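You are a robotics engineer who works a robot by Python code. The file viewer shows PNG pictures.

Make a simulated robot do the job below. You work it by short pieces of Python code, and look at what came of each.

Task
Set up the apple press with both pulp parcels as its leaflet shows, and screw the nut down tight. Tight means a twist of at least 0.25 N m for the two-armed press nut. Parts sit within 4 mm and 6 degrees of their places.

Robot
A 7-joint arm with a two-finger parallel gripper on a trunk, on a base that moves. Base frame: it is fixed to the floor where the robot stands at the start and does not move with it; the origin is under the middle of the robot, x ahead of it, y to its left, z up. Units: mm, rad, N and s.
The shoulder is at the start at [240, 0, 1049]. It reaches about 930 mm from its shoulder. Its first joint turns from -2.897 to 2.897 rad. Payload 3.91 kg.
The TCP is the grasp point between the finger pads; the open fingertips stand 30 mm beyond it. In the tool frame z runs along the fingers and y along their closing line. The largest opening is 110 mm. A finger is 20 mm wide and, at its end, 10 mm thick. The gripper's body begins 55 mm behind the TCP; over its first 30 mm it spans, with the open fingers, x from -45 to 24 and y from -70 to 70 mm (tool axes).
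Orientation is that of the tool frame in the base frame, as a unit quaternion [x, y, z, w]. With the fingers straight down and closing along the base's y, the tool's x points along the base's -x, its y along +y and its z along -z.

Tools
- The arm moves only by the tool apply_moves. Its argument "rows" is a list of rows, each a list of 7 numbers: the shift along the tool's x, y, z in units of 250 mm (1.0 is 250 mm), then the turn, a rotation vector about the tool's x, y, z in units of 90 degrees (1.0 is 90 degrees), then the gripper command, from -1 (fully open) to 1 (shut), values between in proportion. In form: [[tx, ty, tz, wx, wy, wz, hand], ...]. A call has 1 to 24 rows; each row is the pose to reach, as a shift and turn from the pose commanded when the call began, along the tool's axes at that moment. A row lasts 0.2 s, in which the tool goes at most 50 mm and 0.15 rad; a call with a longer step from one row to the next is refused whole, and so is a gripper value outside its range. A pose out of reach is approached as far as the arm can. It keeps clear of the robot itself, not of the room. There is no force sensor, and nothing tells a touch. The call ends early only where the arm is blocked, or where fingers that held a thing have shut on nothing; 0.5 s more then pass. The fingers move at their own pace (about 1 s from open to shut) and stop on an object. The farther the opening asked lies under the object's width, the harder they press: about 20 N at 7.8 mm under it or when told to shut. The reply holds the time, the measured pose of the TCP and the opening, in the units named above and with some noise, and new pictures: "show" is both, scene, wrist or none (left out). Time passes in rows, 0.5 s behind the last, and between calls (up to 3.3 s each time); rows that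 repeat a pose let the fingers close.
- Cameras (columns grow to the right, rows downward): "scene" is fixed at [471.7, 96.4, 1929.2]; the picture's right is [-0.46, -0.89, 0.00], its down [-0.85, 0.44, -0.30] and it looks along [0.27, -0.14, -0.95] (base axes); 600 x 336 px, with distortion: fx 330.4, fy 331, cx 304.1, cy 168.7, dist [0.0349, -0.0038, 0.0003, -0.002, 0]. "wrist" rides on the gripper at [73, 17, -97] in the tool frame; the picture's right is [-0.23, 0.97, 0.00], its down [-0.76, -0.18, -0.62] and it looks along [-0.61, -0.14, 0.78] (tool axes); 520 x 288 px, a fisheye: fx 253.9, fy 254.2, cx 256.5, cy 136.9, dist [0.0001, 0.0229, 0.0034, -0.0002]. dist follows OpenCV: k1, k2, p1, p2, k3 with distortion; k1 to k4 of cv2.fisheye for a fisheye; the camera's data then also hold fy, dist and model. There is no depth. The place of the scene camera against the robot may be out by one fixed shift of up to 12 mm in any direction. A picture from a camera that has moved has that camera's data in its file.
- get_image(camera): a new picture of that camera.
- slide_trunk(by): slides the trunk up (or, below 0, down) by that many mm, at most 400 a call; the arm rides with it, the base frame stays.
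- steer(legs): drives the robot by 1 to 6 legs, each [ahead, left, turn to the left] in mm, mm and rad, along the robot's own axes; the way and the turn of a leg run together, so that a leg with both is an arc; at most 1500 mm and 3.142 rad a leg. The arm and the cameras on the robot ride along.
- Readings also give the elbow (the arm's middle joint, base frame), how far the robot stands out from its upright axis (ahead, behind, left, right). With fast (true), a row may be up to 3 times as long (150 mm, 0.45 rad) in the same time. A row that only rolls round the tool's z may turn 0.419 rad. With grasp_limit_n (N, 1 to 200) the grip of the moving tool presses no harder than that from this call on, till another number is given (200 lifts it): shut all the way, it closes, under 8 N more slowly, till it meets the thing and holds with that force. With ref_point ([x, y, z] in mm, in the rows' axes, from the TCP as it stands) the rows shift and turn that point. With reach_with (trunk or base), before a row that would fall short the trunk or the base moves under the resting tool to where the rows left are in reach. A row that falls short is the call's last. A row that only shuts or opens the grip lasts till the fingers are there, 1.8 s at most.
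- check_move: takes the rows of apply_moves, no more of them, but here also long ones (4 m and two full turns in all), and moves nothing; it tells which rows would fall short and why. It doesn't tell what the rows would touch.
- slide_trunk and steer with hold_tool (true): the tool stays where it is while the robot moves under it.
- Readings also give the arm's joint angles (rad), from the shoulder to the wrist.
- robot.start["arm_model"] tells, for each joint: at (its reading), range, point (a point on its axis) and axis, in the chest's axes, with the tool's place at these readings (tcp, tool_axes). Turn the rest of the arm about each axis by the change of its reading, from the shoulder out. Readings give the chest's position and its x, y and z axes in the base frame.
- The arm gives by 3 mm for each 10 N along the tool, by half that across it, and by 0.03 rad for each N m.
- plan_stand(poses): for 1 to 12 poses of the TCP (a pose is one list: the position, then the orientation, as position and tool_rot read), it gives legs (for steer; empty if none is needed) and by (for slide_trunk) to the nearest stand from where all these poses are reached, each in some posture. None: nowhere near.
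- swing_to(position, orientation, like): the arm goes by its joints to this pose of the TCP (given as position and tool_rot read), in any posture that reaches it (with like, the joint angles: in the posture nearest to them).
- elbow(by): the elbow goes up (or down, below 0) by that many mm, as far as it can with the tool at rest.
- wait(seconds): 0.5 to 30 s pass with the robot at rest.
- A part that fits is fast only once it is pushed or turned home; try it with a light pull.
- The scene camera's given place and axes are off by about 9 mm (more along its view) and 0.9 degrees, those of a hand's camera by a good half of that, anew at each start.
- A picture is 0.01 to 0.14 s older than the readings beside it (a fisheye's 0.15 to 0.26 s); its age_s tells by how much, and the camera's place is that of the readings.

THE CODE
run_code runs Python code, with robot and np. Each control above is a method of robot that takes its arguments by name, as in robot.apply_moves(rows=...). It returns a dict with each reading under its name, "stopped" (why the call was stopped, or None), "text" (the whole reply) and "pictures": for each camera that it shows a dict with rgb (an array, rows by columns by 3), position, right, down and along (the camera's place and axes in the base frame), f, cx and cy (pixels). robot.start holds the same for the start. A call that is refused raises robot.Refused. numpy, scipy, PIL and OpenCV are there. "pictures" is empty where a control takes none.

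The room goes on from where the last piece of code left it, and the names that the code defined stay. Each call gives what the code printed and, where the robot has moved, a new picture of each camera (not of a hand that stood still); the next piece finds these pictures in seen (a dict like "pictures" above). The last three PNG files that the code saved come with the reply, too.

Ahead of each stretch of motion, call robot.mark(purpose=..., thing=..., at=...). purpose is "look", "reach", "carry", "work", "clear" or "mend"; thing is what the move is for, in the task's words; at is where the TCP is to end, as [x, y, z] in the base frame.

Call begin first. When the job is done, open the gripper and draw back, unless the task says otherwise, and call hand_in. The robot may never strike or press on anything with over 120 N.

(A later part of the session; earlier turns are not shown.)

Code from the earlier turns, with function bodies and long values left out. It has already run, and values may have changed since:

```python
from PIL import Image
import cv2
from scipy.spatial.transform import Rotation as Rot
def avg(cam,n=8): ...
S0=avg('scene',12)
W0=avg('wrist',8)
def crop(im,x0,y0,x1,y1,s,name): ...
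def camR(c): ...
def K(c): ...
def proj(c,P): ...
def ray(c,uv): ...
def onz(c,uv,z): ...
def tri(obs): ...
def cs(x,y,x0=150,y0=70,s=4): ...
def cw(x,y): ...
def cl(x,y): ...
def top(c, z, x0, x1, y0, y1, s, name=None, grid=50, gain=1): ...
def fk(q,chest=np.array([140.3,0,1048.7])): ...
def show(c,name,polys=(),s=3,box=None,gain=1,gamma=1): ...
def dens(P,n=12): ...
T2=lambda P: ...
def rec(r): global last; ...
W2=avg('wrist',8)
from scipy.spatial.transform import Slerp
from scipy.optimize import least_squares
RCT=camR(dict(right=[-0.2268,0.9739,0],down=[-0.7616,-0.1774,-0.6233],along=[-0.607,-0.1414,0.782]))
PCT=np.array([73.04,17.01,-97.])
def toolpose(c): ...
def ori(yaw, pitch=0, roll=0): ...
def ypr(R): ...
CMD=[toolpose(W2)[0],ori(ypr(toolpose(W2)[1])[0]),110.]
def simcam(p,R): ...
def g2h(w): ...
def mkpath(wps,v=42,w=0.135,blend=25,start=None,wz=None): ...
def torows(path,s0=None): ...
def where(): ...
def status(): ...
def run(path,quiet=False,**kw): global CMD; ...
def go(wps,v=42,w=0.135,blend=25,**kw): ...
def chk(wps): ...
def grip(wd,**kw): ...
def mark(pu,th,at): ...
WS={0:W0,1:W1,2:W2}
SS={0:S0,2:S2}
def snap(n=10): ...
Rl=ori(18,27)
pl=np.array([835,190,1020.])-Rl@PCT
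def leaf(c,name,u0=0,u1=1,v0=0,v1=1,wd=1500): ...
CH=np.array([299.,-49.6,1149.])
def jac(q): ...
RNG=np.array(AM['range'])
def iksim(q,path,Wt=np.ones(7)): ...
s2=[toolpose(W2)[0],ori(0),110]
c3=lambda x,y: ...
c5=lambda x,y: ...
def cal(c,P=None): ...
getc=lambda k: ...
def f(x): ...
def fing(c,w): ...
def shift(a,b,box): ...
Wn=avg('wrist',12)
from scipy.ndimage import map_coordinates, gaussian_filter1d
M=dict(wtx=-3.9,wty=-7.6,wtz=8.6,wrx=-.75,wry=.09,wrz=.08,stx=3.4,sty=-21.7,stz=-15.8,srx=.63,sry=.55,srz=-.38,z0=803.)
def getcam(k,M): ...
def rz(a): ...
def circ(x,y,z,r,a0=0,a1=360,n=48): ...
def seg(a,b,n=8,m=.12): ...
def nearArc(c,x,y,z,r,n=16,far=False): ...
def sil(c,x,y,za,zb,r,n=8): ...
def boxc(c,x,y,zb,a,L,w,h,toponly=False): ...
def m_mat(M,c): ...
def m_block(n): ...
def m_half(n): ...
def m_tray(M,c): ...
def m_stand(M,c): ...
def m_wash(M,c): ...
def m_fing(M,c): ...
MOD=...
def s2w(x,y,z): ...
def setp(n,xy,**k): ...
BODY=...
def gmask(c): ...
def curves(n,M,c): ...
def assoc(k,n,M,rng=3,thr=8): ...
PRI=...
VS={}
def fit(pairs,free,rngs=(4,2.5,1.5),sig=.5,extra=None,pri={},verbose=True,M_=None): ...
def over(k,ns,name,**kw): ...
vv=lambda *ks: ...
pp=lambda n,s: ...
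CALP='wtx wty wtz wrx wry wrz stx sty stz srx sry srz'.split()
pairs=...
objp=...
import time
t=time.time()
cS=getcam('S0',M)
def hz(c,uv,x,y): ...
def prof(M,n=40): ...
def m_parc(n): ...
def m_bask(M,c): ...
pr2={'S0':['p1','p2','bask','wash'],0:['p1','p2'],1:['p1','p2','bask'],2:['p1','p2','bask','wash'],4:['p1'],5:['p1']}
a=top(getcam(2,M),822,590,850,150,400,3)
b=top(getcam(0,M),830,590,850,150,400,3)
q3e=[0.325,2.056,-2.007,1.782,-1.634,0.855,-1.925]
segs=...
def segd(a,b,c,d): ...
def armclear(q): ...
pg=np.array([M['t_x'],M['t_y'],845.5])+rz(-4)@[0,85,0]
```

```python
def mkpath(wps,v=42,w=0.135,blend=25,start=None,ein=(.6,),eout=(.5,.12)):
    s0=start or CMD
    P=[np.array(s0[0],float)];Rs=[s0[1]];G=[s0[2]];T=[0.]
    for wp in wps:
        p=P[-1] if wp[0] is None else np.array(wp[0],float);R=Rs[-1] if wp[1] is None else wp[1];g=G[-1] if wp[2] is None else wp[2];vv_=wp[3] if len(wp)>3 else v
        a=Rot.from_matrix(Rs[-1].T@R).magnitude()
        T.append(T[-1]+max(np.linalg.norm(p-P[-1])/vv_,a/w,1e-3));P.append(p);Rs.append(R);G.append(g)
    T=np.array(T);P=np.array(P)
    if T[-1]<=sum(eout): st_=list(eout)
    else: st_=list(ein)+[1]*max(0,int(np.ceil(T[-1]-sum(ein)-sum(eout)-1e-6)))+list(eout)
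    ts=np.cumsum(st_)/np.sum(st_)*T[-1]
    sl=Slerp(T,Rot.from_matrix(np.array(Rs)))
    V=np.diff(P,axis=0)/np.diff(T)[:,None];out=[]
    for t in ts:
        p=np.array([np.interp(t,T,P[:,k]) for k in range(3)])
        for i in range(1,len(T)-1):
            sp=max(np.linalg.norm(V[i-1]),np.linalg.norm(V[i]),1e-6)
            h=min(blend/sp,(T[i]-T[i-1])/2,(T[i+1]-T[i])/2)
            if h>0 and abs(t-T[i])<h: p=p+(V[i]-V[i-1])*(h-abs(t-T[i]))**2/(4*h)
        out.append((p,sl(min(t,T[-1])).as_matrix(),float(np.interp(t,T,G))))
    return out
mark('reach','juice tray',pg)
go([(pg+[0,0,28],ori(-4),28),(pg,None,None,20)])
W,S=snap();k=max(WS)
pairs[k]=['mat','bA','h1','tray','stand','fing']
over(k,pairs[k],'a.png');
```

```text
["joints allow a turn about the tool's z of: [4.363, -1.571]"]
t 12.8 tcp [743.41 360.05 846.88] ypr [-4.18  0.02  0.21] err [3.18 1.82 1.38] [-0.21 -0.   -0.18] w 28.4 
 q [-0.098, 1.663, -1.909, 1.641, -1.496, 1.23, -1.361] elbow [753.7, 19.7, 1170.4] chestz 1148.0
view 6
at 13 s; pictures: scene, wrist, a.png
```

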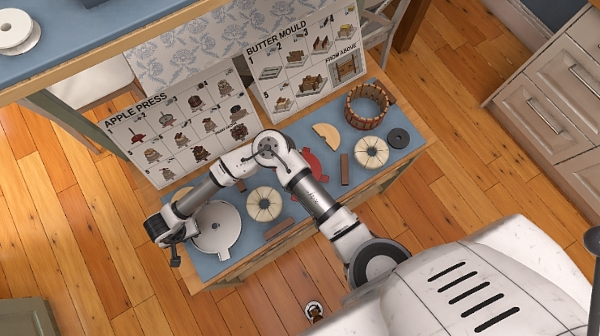

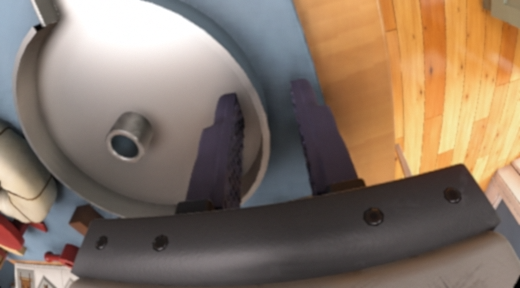

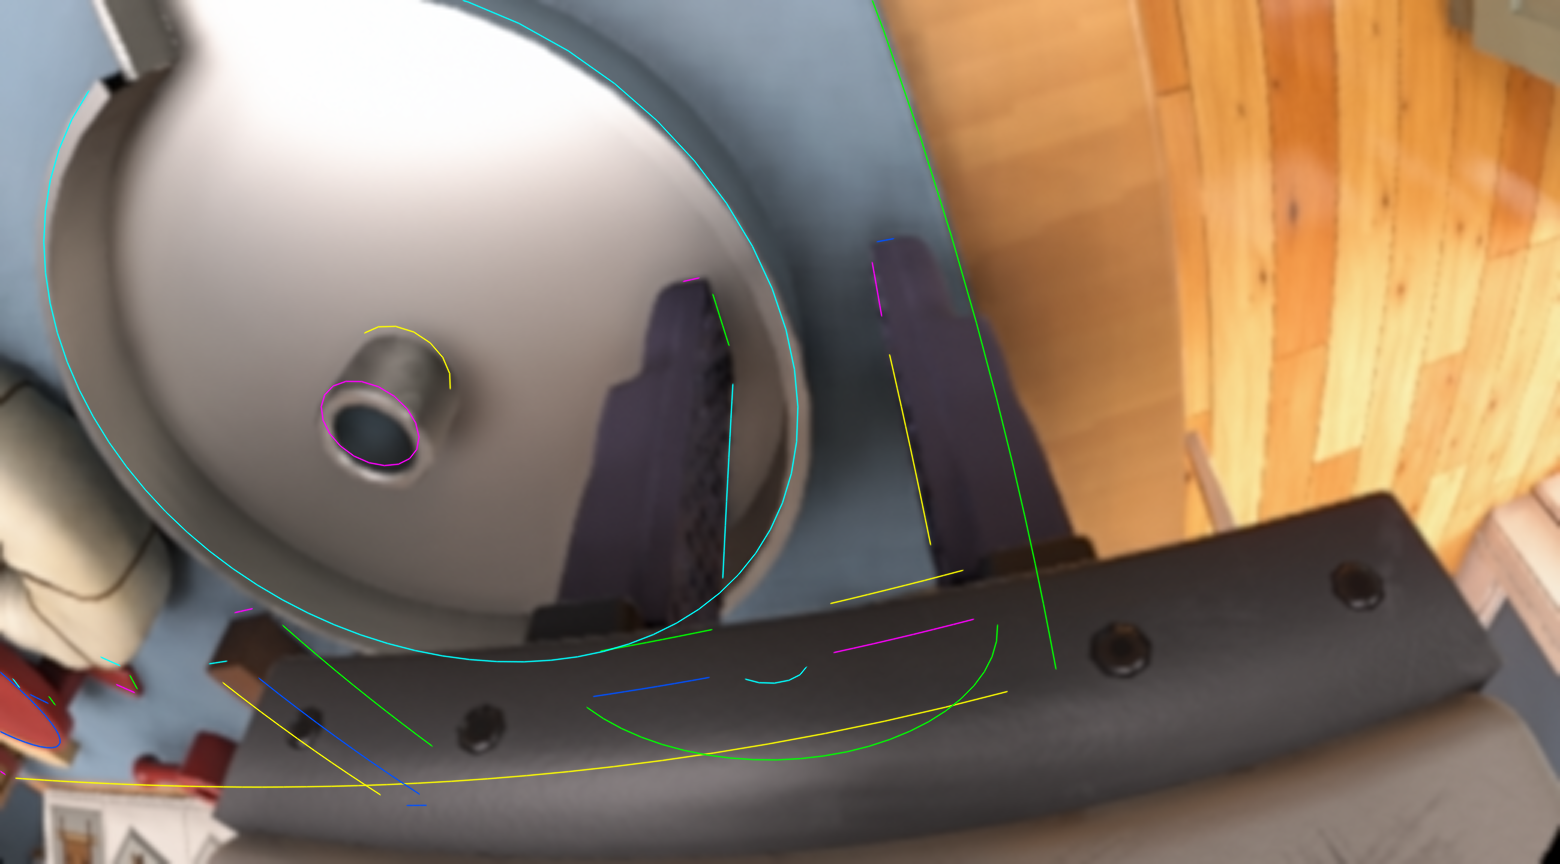

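```python
print(last['text'],CMD[0],fk(last['joint angles'],CH)[0])
def m_tray(M,c):
    O=np.array([M['t_x'],M['t_y'],M['z0']+M.get('t_z',0)]);Q=Rot.from_rotvec(np.radians([M.get('t_rx',0),M.get('t_ry',0),0])).as_matrix()
    cl_=dict(position=(c['position']-O)@Q);near=np.linalg.norm(cl_['position'])<350
    o=[(circ(0,0,M['t_h'],M['t_R'],M['t_a']+16,M['t_a']+344,60),near),(circ(0,0,M['t_bh'],M['t_ri'],n=24),near),(nearArc(cl_,0,0,M['t_f'],M['t_ro'],8),near),(circ(0,0,M['t_h'],M['t_R']-M['t_w'],M['t_a']+16,M['t_a']+344,60),near)]
    return [(O+P@Q.T,v) for P,v in o]
MOD['tray']=m_tray;M.update(t_R=87.,t_w=3.,t_ri=9.,t_bh=22.,t_h=21.)
VS[6]=3;M['v6_0']=-2.
fit(pairs,CALP+objp+['t_w']+vv(0,1,2,4,5,6)+['f_w','f_L','f_dw'],rngs=(2.5,1.5,1.5))
over(6,pairs[6],'a.png');over(5,pairs[5],'b.png');
```

```text
clock: 12.8
position: [741.3, 359.3, 846.1]
tool_rot: [0.035, 0.999, -0.001, 0.0]
gripper_width: 28.4
joint angles: [-0.098, 1.663, -1.909, 1.641, -1.496, 1.23, -1.361]
elbow: [753.7, 19.7, 1170.4]
joints allow a turn about the tool's z of: [4.363, -1.571]
trunk travel left (down, up): [-663.0, 20.0]
robot x, y, heading: [160.3, -49.5, 0.003]
stands out: [664.0, 340.0, 467.0, 340.0]
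chest position: [299.2, -49.5, 1148.0]
chest axes: [[1.0, 0.0009, 0.0], [-0.0009, 1.0, 0.0001], [0.0, -0.0001, 1.0]] [740.22 358.24 845.5 ] [740.85 359.89 846.98]
wtx=-1.72±0.19 wty=-6.14±0.16 wtz=6.57±0.41 wrx=-0.17±0.05 wry=-0.43±0.07 wrz=-0.04±0.07 stx=-9.43±4.20 sty=-8.34±3.03 stz=-13.84±2.30 srx=-0.29±0.15 sry=-0.32±0.22 srz=-0.20±0.10 z0=810.29±0.88 mat_x=789.54±0.90 mat_y=-57.49±1.05 mat_a=4.79±0.09 mat_L=321.21±0.66 mat_W=899.08±1.92 bA_x=856.82±0.83 bA_y=144.57±0.64 bA_a=3.16±0.27 bB_x=632.56±0.60 bB_y=91.77±0.68 bB_a=95.97±0.29 bC_x=710.29±1.05 bC_y=-201.13±1.22 bC_a=-27.33±0.77 b_L=109.41±0.45 b_w=23.09±0.19 b_h=22.58±0.20 h1_x=841.84±0.86 h1_y=322.47±0.54 h1_a=3.53±0.15 h2_x=844.80±1.26 h2_y=-187.20±1.68 h2_a=-84.69±7.17 h_R=61.80±0.26 h_t=16.32±0.23 h_r=10.46±0.36 h_g=0.96±0.40 t_x=734.72±0.57 t_y=272.78±0.51 t_R=86.37±0.24 t_h=23.40±0.32 t_bh=22.58±0.34 t_ri=9.30±0.07 t_ro=12.21±0.23 s_x=769.31±0.86 s_y=-58.68±0.87 s_a=5.02±0.14 s_R=71.28±0.20 s_h=39.28±0.21 s_fw=27.54±0.35 s_fr=100.57±0.32 t_w=3.85±0.07 v0_0=0.26±0.51 v0_1=0.33±0.50 v0_2=-0.26±0.51 v0_3=0.04±0.05 v0_4=0.03±0.06 v0_5=0.03±0.06 v1_0=-0.77±0.75 v1_1=0.82±0.80 v1_2=1.29±0.85 v1_3=0.01±0.07 v1_4=0.05±0.09 v1_5=0.11±0.07 v2_0=0.29±0.78 v2_1=0.48±0.72 v2_2=0.69±0.71 v2_3=0.01±0.07 v2_4=0.05±0.09 v2_5=0.11±0.07 v4_0=1.31±0.63 v4_1=-3.46±0.59 v4_2=1.14±0.57 v4_3=0.09±0.09 v4_4=-0.76±0.13 v4_5=0.45±0.08 v5_0=0.03±0.52 v5_1=-0.30±0.48 v5_2=-0.23±0.50 v5_3=-0.05±0.06 v5_4=-0.02±0.07 v5_5=-0.06±0.06 v6_0=-2.10±0.54 v6_1=-0.94±0.49 v6_2=-0.47±0.62 v6_3=0.03±0.07 v6_4=-0.04±0.11 v6_5=0.02±0.08 f_w=9.62±0.08 f_L=29.97±0.30 f_dw=0.49±0.06
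S0/mat:106,0.13 S0/bA:14,0.25 S0/bC:14,0.07 S0/h1:24,0.14 S0/h2:24,0.05 S0/stand:108,0.21 S3/bB:18,0.48 0/mat:62,0.13 0/bA:17,0.15 0/bB:33,0.15 0/h1:61,0.13 0/stand:54,0.13 1/mat:84,0.12 1/bA:19,0.23 1/bB:34,0.25 1/h1:62,0.13 1/stand:58,0.26 2/mat:88,0.19 2/bA:22,0.13 2/bB:14,0.11 2/bC:22,0.12 2/h1:62,0.13 2/stand:77,0.15 4/mat:32,0.10 4/bA:36,0.13 4/h1:62,0.12 4/tray:41,0.13 4/stand:28,0.23 4/fing:38,0.23 5/mat:27,0.14 5/bA:17,0.14 5/bB:30,0.27 5/h1:18,0.06 5/tray:104,0.13 5/stand:40,0.35 5/fing:36,0.26 6/mat:20,0.74 6/bA:10,0.06 6/tray:101,0.14 6/stand:37,0.26 6/fing:32,0.25
at 13 s; pictures: a.png, b.png
```

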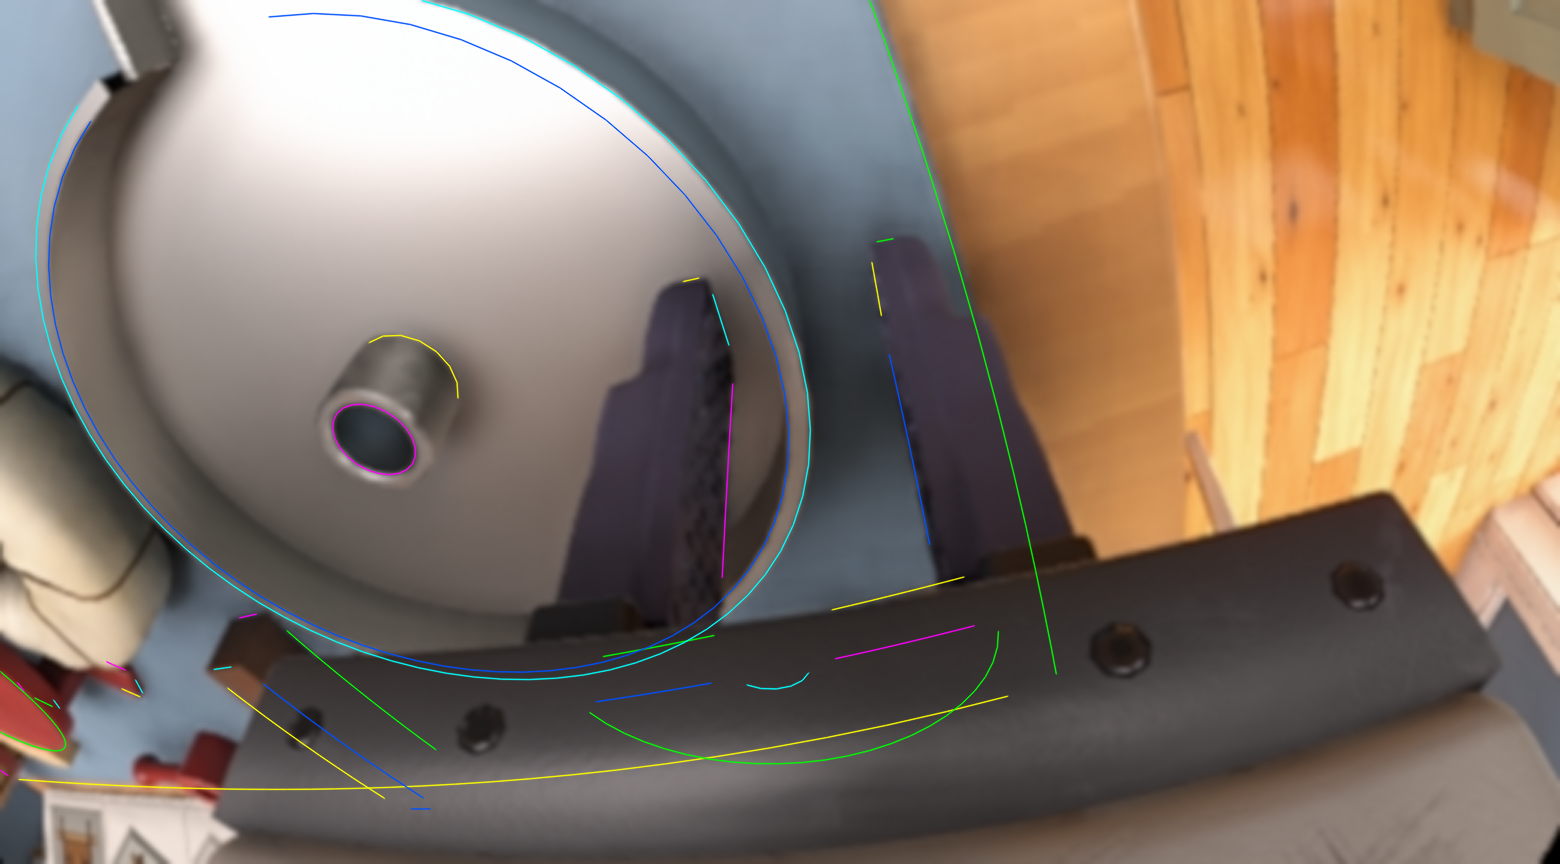

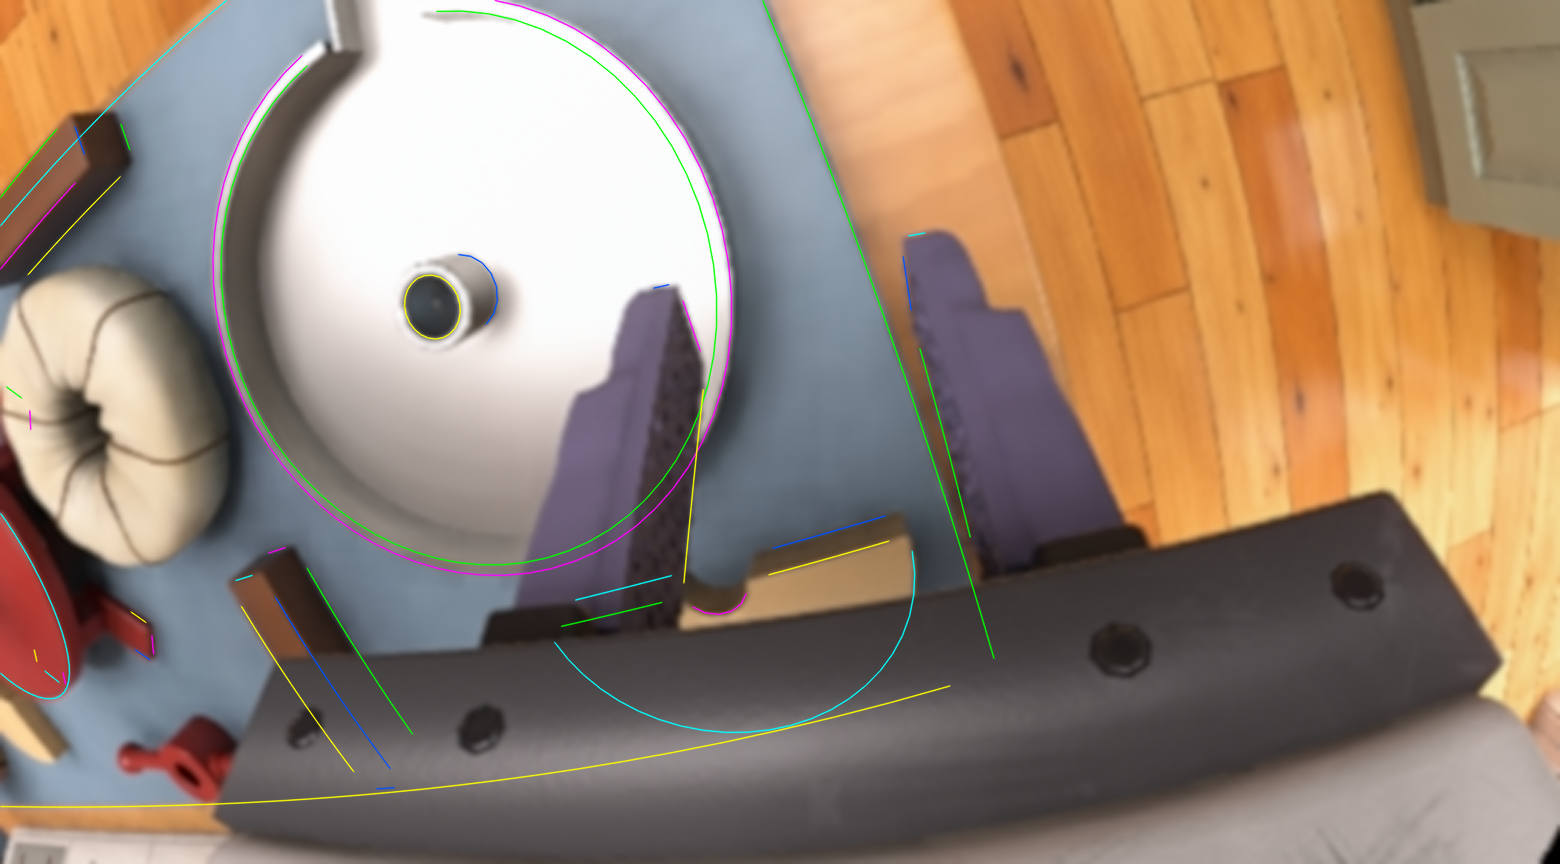

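```python
def snap(n=10):
    k=max(WS)+1;c=avg('wrist',n);c['rd']=last;c['cmd']=list(CMD);del c['all']
    p,R=toolpose(c);pf,Rf,_=fk(last['joint angles'],CH+[0,0,CHZ()]);Rr=Rot.from_quat(last['tool_rot']).as_matrix()
    pm=(p+pf+np.array(last['position']))/3;Rm=Rot.from_matrix([R,Rf,Rr]).mean().as_matrix()
    c['raw']=(p,R);c['position']=pm+Rm@PCT;c['right'],c['down'],c['along']=(Rm@RCT).T
    WS[k]=c;SS[k]=avg('scene',2);del SS[k]['all'];print('view',k,'pose',pm,ypr(Rm),'-cmd',pm-CMD[0]);return k
def CHZ():
    d=-(last['trunk travel left (down, up)'][0]+663);return d-.6 if abs(d)>1.5 else -.6
def status():
    R=Rot.from_quat(last['tool_rot']).as_matrix();p=np.array(last['position'])
    print('t',last['clock'],'tcp',p,'ypr',ypr(R),'err',p-CMD[0],np.degrees(Rot.from_matrix(R@CMD[1].T).as_rotvec()),'w',last['gripper_width'],'\n q',last['joint angles'],'elbow',last['elbow'],'trunk',last['trunk travel left (down, up)'])
def sim(wps,**kw):
    pa=mkpath(wps,**kw);qs=iksim(last['joint angles'],pa)
    print('rows',len(pa),'q end',qs[-1],'elbow',fk(qs[-1],CH)[2][3],'min arm-rod',round(min(armclear(q) for q in qs)),'lim margin',np.minimum(qs-RNG[:,0],RNG[:,1]-qs).min(0),'err',round(max(np.linalg.norm(fk(q,CH)[0]-p[0]) for q,p in zip(qs,pa)),1))
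pg2=CMD[0]+[-.5,-1.8,-.7]
run([(pg2,CMD[1],0),(pg2,CMD[1],0)])
mark('carry','juice tray',[760,26,884])
go([(pg2+[0,0,15],None,0,15),(pg2+[3,-8,105],None,0,35)])
k=snap();over(k,['mat','bA','stand'],'a.png');
```

```text
["joints allow a turn about the tool's z of: [4.363, -1.571]"]
t 13.7 tcp [741.4 356.6 846.1] ypr [-3.9 -0.  -0. ] err [1.68 0.16 1.3 ] [0.  0.  0.1] w 4.1 
 q [-0.091, 1.665, -1.911, 1.649, -1.499, 1.229, -1.358] elbow [756.8, 17.9, 1171.3] trunk [-663.0, 20.0]
["joints allow a turn about the tool's z of: [4.538, -1.571]"]
t 15.3 tcp [742.6 350.8 949.5] ypr [-3.9  -0.01 -0.34] err [-0.12  2.36 -0.3 ] [ 0.34 -0.01  0.1 ] w 4.1 
 q [-0.024, 1.805, -1.763, 1.709, -1.361, 1.347, -1.382] elbow [749.6, -5.6, 1225.0] trunk [-663.0, 20.0]
view 7 pose [743.32 350.26 949.87] [-3.99 -0.02 -0.36] -cmd [0.6  1.82 0.07]
at 15 s; pictures: scene, wrist, a.png
```

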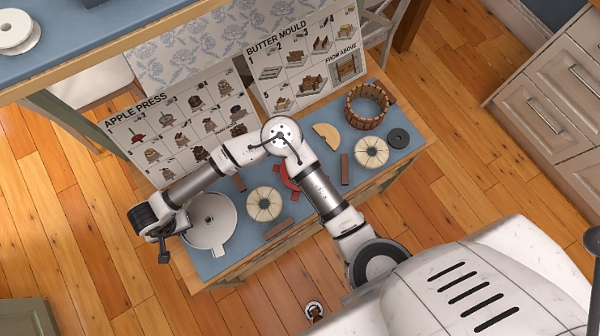

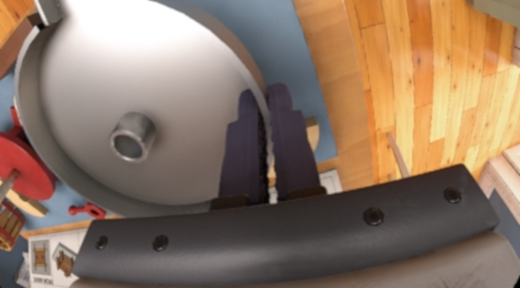

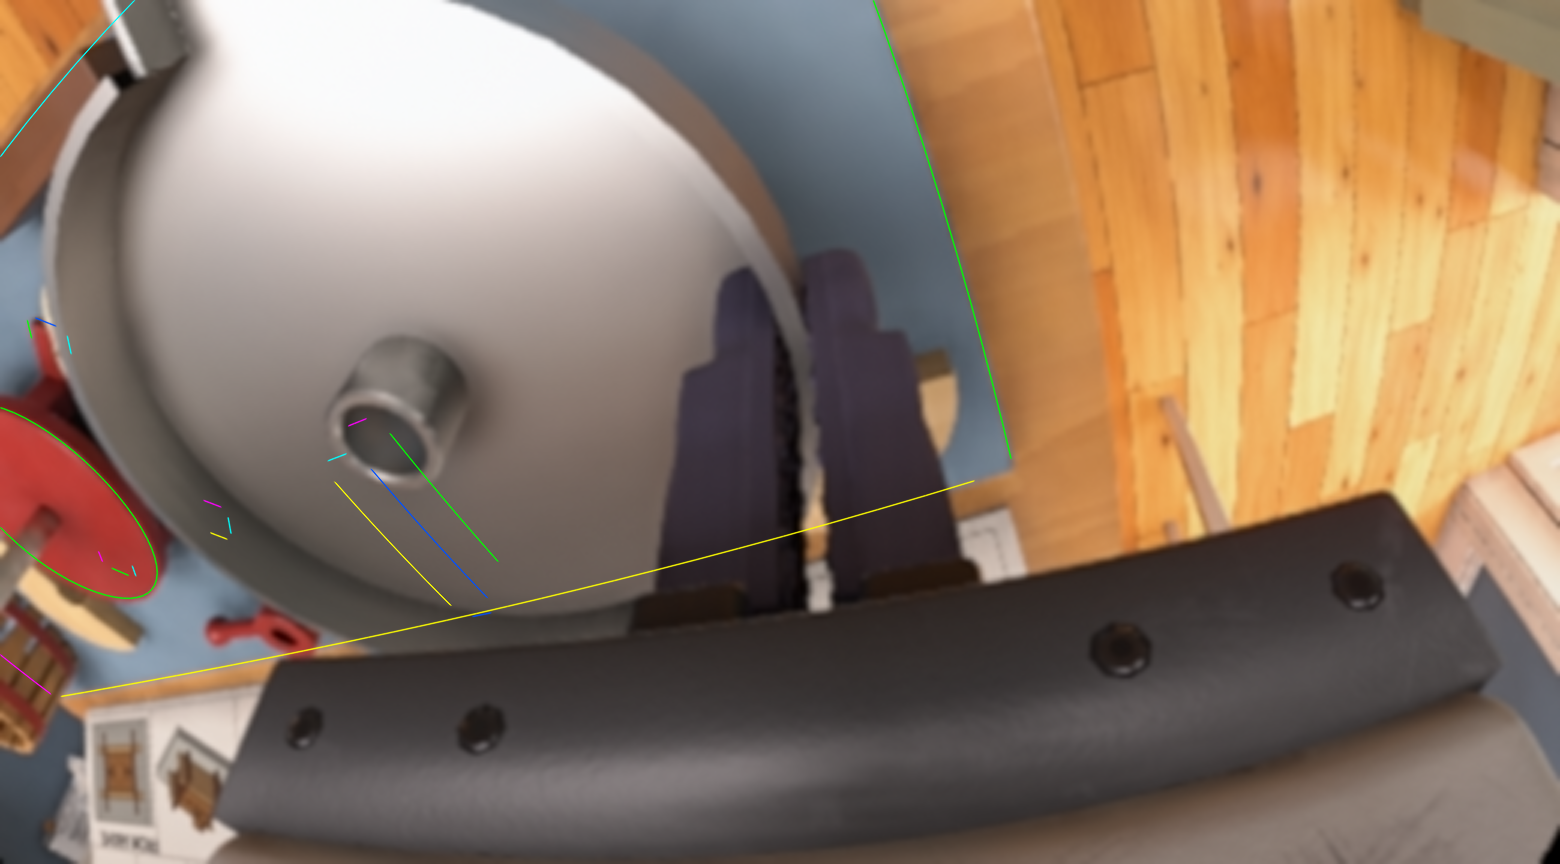

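```python
M0=dict(M)
M.update(t_x=737.5,t_y=266.,t_z=103.)
fit({7:['tray']},pp('t','x y z rx ry'),rngs=(3,1.5,1.5))
c=getcam(7,M);O=np.array([M['t_x'],M['t_y'],M['z0']+M['t_z']]);th=c['tR'].T@(O-c['tp']);tn=c['tR'].T@Rot.from_rotvec(np.radians([M['t_rx'],M['t_ry'],0])).apply([0,0,1]);print('tray bottom centre in tool',th,tn*57.3)
M.update(r_R=7.,r_h=227.)
def m_rod(M,c): return sil(c,M['s_x'],M['s_y'],M['z0']+M.get('r_lo',40),M['z0']+M['r_h'],M['r_R'],16)
MOD['rod']=m_rod
def rodov(c): return m_rod(M,c)+[circ(M['s_x'],M['s_y'],M['z0']+M['r_h'],M['r_R']),circ(M['s_x'],M['s_y'],M['z0']+M['s_h'],M['r_R'])]
ims=[]
for k_,b in(('S0',(280,140,320,180)),(0,(150,180,190,220)),(1,(150,140,200,190)),(7,(0,160,40,200))):
    c_=getcam(k_,M);ims.append(cv2.resize(show(c_,None,rodov(c_),s=12,box=b),(480,480)))
Image.fromarray(np.hstack(ims)).save('a.png');over(7,['tray'],'b.png');show(getcam(1,M),'c.png',rodov(getcam(1,M)));
```

```text
t_x=737.72±0.08 t_y=266.42±0.17 t_z=102.74±0.18 t_rx=0.57±0.13 t_ry=-0.06±0.14
7/tray:82,0.22
tray bottom centre in tool [ -0.27 -84.26  36.31] [  0.04  -0.21 -57.3 ]
at 15 s; pictures: a.png, b.png, c.png
```

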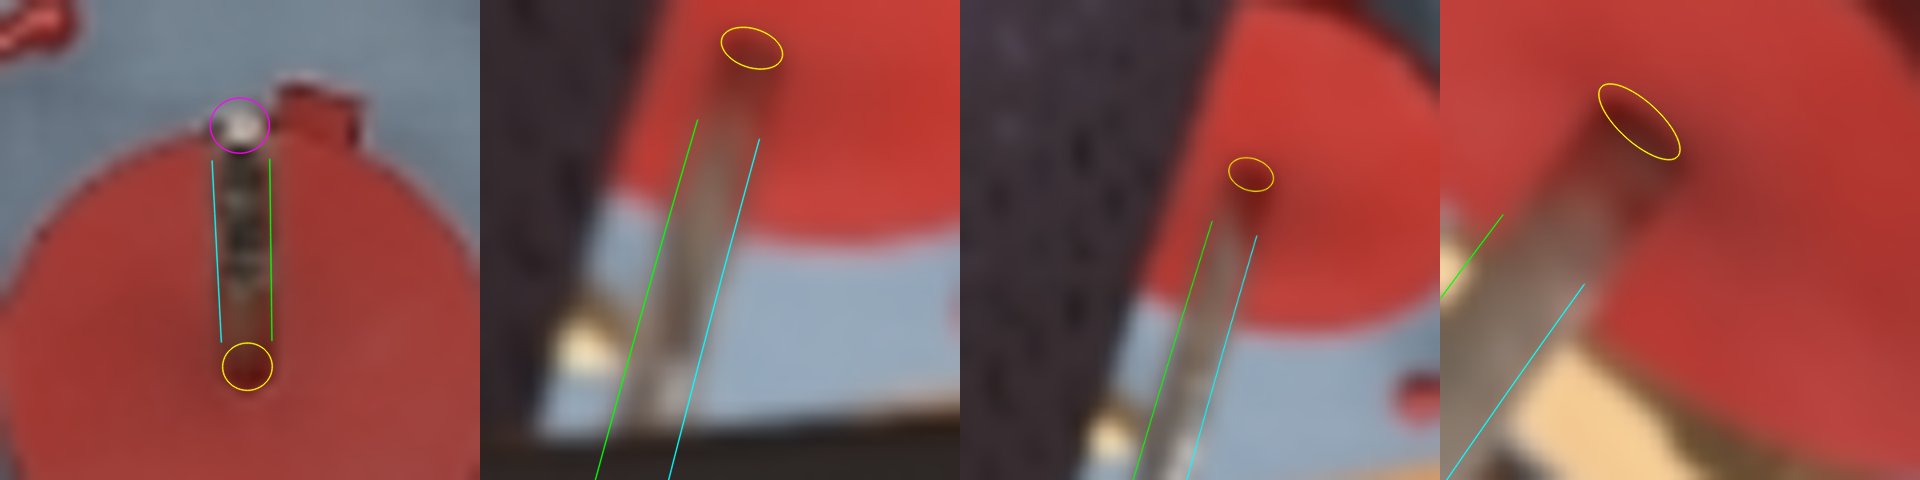

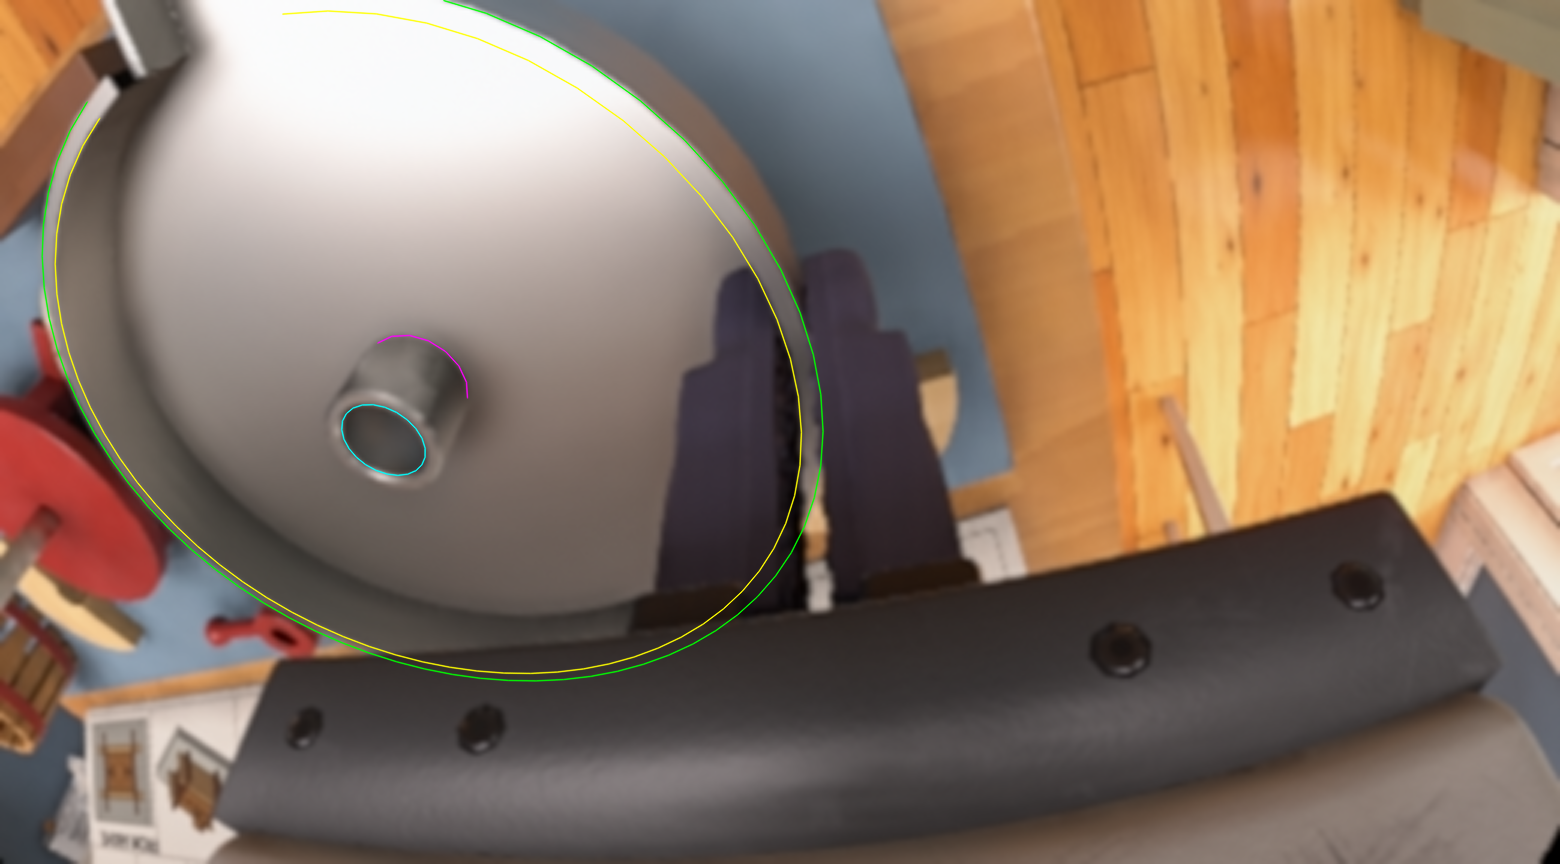

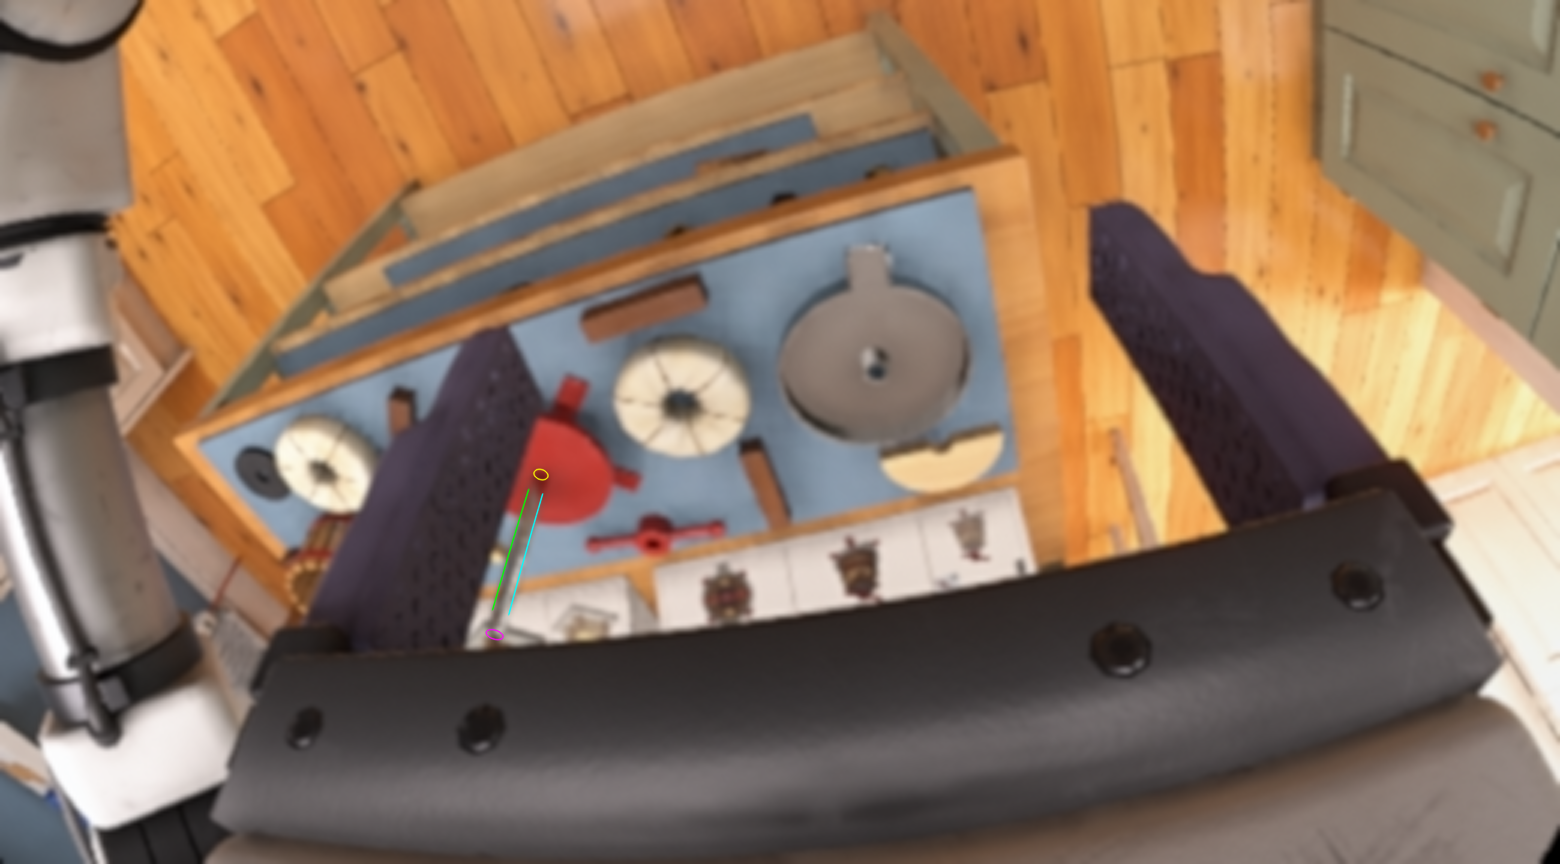

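```python
AX=np.array([M['s_x'],M['s_y'],0.])
Rp=ori(6.3,0,.2);ph=AX+[0,0,1050]-Rp@th;print(ph)
Rc=ori(6.3,0,.55)
wp=[([752,200,1095],ori(1,0,.55),0),(ph+[0,30,7],Rc,0),(ph+[0,-1,0],Rc,0,25)]
sim(wp);go(wp,blend=60)
k=snap();over(k,['mat','bA','bB','h1','p1','stand'],'a.png');crop(SS[k]['rgbf'],230,80,400,230,7,'b.png')
```

```text
[ 759.79   25.17 1086.01]
rows 12 q end [ 0.96  1.88 -1.31  2.18 -1.17  1.6  -1.98] elbow [ 622.34 -307.91 1268.35] min arm-rod 201 lim margin [1.9  0.18 0.83 0.38 1.52 0.4  1.02] err 0.0
["joints allow a turn about the tool's z of: [5.061, -1.047]"]
t 18.0 tcp [ 760.3   22.  1084.9] ypr [ 6.31 -0.15  0.68] err [ 0.51 -2.17 -1.11] [-0.15  0.14  0.01] w 4.1 
 q [0.934, 1.794, -1.271, 2.183, -1.218, 1.689, -1.95] elbow [635.0, -310.2, 1239.6] trunk [-663.0, 20.0]
view 8 pose [ 761.01   22.69 1084.76] [ 6.34 -0.05  0.62] -cmd [ 1.22 -1.47 -1.25]
at 18 s; pictures: scene, wrist, a.png, b.png
```

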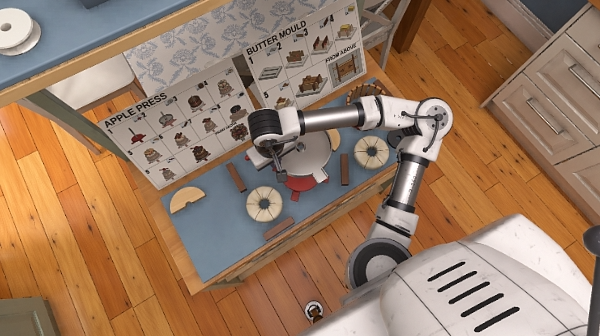

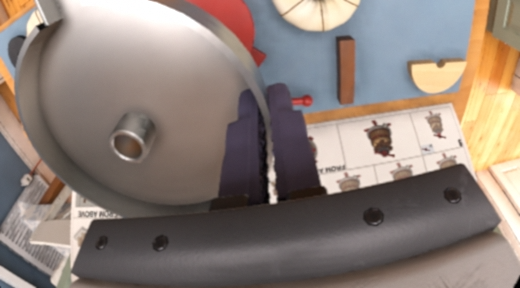

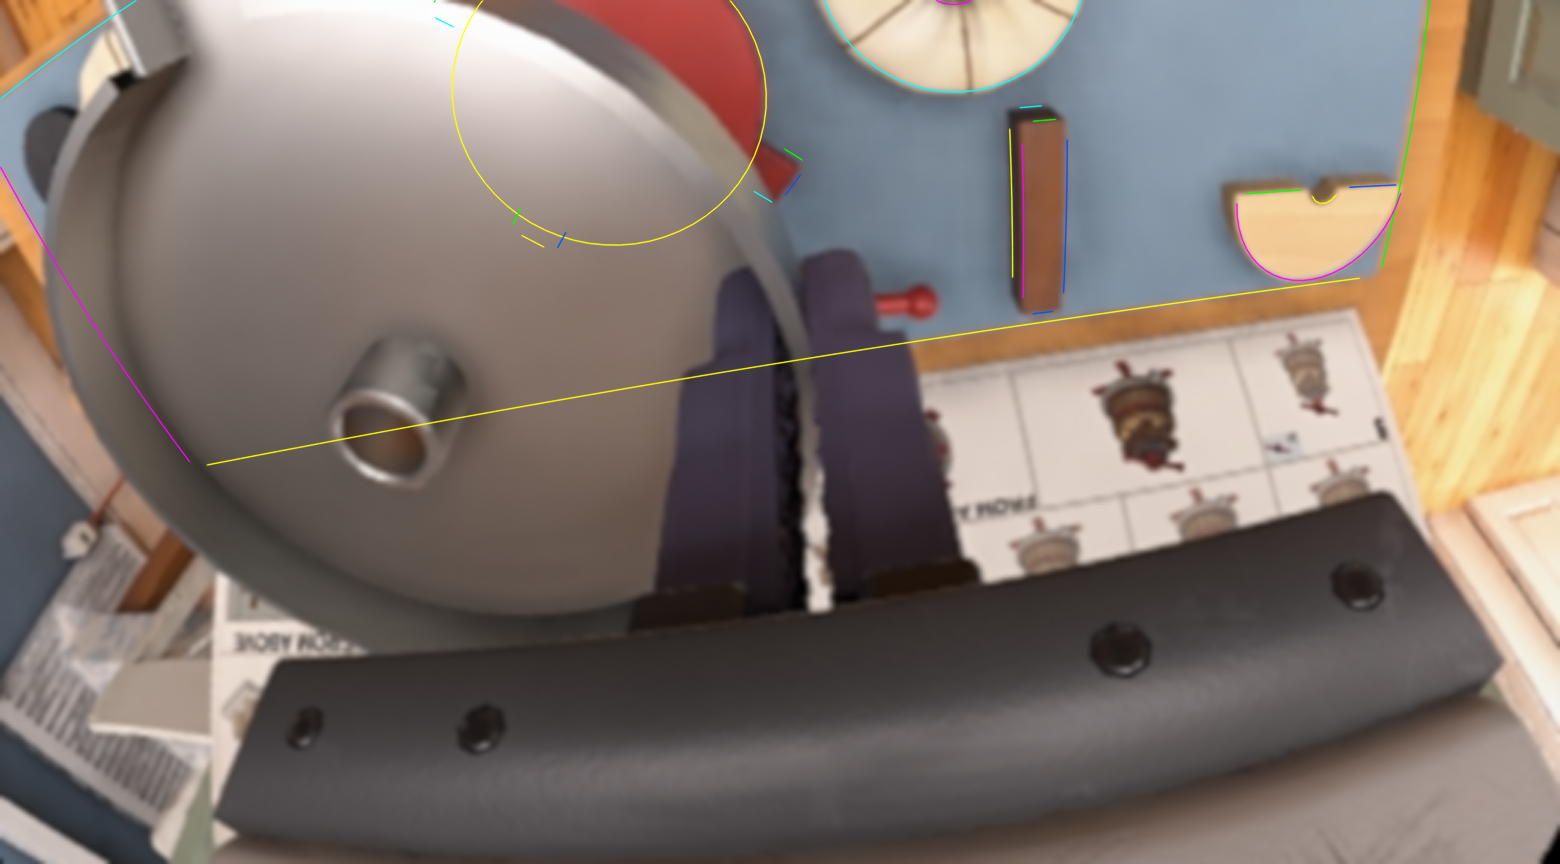

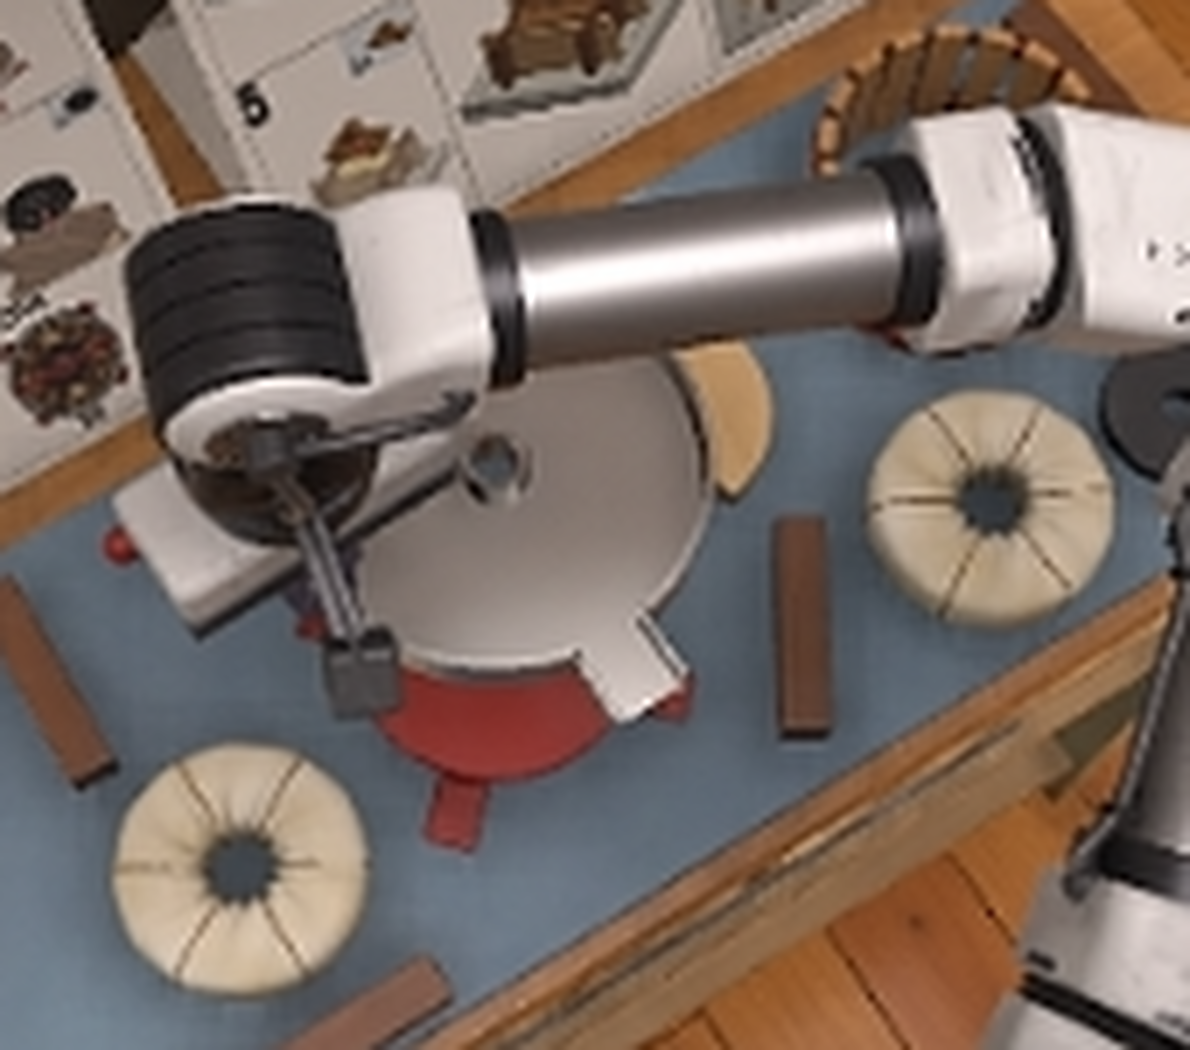

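```python
gmask0=gmask
def gmask(c):
    m=gmask0(c)
    if 'xm' in c: m=m|c['xm']
    return m
def addmask(k,P,d=7):
    c=getcam(k,M);m=np.zeros(c['rgb'].shape[:2],np.uint8);cv2.fillConvexPoly(m,cv2.convexHull(np.int32(proj(c,P))),1);m=cv2.dilate(m,np.ones((d,d),np.uint8))
    D=SS[int(k[1:])] if isinstance(k,str) else WS[k];D['xm']=m|D.get('xm',0)
for k_ in(7,8):
    c=getcam(k_,M);addmask(k_,c['tp']+np.r_[circ(th[0],th[1],th[2],87),circ(th[0],th[1],th[2]-23,87)]@c['tR'].T)
Mt={p:M[p] for p in pp('t','x y z rx ry')};M.update(t_x=M0['t_x'],t_y=M0['t_y'],t_z=0,t_rx=0,t_ry=0)
pairs[7]=['mat','stand'];pairs[8]=['mat','stand','bA','h1']
fit(pairs,CALP+objp+['t_w']+vv(0,1,2,4,5,6,7,8)+['f_w','f_L','f_dw'],rngs=(2,1.5))
c=getcam(8,M);print('hole',c['tp']+c['tR']@th,'axis',M['s_x'],M['s_y'])
O=c['tp']+c['tR']@th;cS=getcam('S8',M)
show(cS,'a.png',[circ(O[0],O[1],O[2]+23,86.4),circ(O[0],O[1],O[2]+22.6,9.3),circ(O[0],O[1],O[2],9.3),[O+rz(185)@[r,s,12] for r,s in((85,17),(115,17),(115,-17),(85,-17))]],s=12,box=(260,110,345,195));
```

```text
wtx=-1.74±0.19 wty=-6.24±0.14 wtz=6.43±0.41 wrx=-0.22±0.04 wry=-0.40±0.06 wrz=-0.04±0.06 stx=-8.60±4.10 sty=-8.66±2.95 stz=-13.16±2.02 srx=-0.27±0.14 sry=-0.29±0.22 srz=-0.24±0.09 z0=809.84±0.70 mat_x=789.75±0.66 mat_y=-57.55±0.76 mat_a=4.74±0.07 mat_L=321.57±0.51 mat_W=899.70±1.48 bA_x=857.19±0.59 bA_y=144.67±0.42 bA_a=3.14±0.21 bB_x=632.75±0.46 bB_y=91.73±0.50 bB_a=96.01±0.28 bC_x=710.59±0.85 bC_y=-201.44±0.89 bC_a=-27.37±0.77 b_L=109.31±0.37 b_w=23.07±0.16 b_h=22.63±0.19 h1_x=842.15±0.66 h1_y=322.71±0.41 h1_a=3.50±0.14 h2_x=845.09±1.02 h2_y=-187.88±1.51 h2_a=-86.81±5.62 h_R=61.86±0.23 h_t=16.42±0.21 h_r=10.52±0.33 h_g=1.07±0.35 t_x=734.99±0.43 t_y=272.94±0.38 t_R=86.46±0.20 t_h=23.50±0.32 t_bh=22.69±0.33 t_ri=9.31±0.07 t_ro=12.20±0.23 s_x=769.74±0.62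 s_y=-58.97±0.58 s_a=4.83±0.13 s_R=71.42±0.17 s_h=39.30±0.19 s_fw=26.88±0.33 s_fr=100.67±0.29 t_w=3.86±0.07 v0_0=0.26±0.48 v0_1=0.37±0.48 v0_2=-0.14±0.49 v0_3=0.01±0.05 v0_4=0.02±0.06 v0_5=0.02±0.05 v1_0=-0.76±0.72 v1_1=0.91±0.78 v1_2=1.66±0.82 v1_3=-0.02±0.07 v1_4=0.04±0.09 v1_5=0.10±0.06 v2_0=0.41±0.75 v2_1=0.43±0.68 v2_2=0.76±0.65 v2_3=-0.02±0.07 v2_4=0.03±0.09 v2_5=0.10±0.06 v4_0=1.74±0.50 v4_1=-3.27±0.46 v4_2=0.79±0.45 v4_3=0.04±0.08 v4_4=-0.77±0.12 v4_5=0.44±0.07 v5_0=0.30±0.42 v5_1=-0.06±0.38 v5_2=-0.35±0.42 v5_3=-0.05±0.06 v5_4=-0.02±0.06 v5_5=-0.03±0.05 v6_0=-1.95±0.45 v6_1=-0.65±0.39 v6_2=-0.78±0.48 v6_3=-0.02±0.06 v6_4=-0.06±0.11 v6_5=0.06±0.07 v7_0=-0.49±0.45 v7_1=-0.66±0.38 v7_2=-0.25±0.44 v7_3=0.00±0.06 v7_4=0.01±0.07 v7_5=-0.03±0.06 v8_0=0.15±0.46 v8_1=0.30±0.46 v8_2=0.19±0.44 v8_3=0.08±0.06 v8_4=0.02±0.07 v8_5=-0.00±0.05 f_w=9.62±0.08 f_L=29.95±0.30 f_dw=0.50±0.07
S0/mat:104,0.13 S0/bA:14,0.25 S0/bC:14,0.11 S0/h1:24,0.12 S0/h2:24,0.04 S0/stand:108,0.19 S3/bB:18,0.48 0/mat:62,0.13 0/bA:17,0.13 0/bB:33,0.22 0/h1:61,0.13 0/stand:54,0.16 1/mat:84,0.13 1/bA:19,0.22 1/bB:34,0.24 1/h1:62,0.13 1/stand:58,0.33 2/mat:88,0.23 2/bA:22,0.14 2/bB:14,0.06 2/bC:22,0.12 2/h1:62,0.14 2/stand:77,0.23 4/mat:32,0.11 4/bA:36,0.15 4/h1:62,0.11 4/tray:41,0.12 4/stand:28,0.19 4/fing:38,0.19 5/mat:27,0.11 5/bA:17,0.22 5/bB:30,0.25 5/h1:19,0.05 5/tray:104,0.14 5/stand:40,0.41 5/fing:36,0.27 6/mat:20,0.64 6/bA:10,0.10 6/tray:101,0.14 6/stand:37,0.25 6/fing:32,0.25 7/mat:30,0.11 7/stand:40,0.19 8/mat:30,0.19 8/stand:14,0.24 8/bA:42,0.11 8/h1:46,0.04
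hole [ 770.72  -61.05 1049.42] axis 769.7359929385116 -58.96619646134419
at 18 s; pictures: a.png
```

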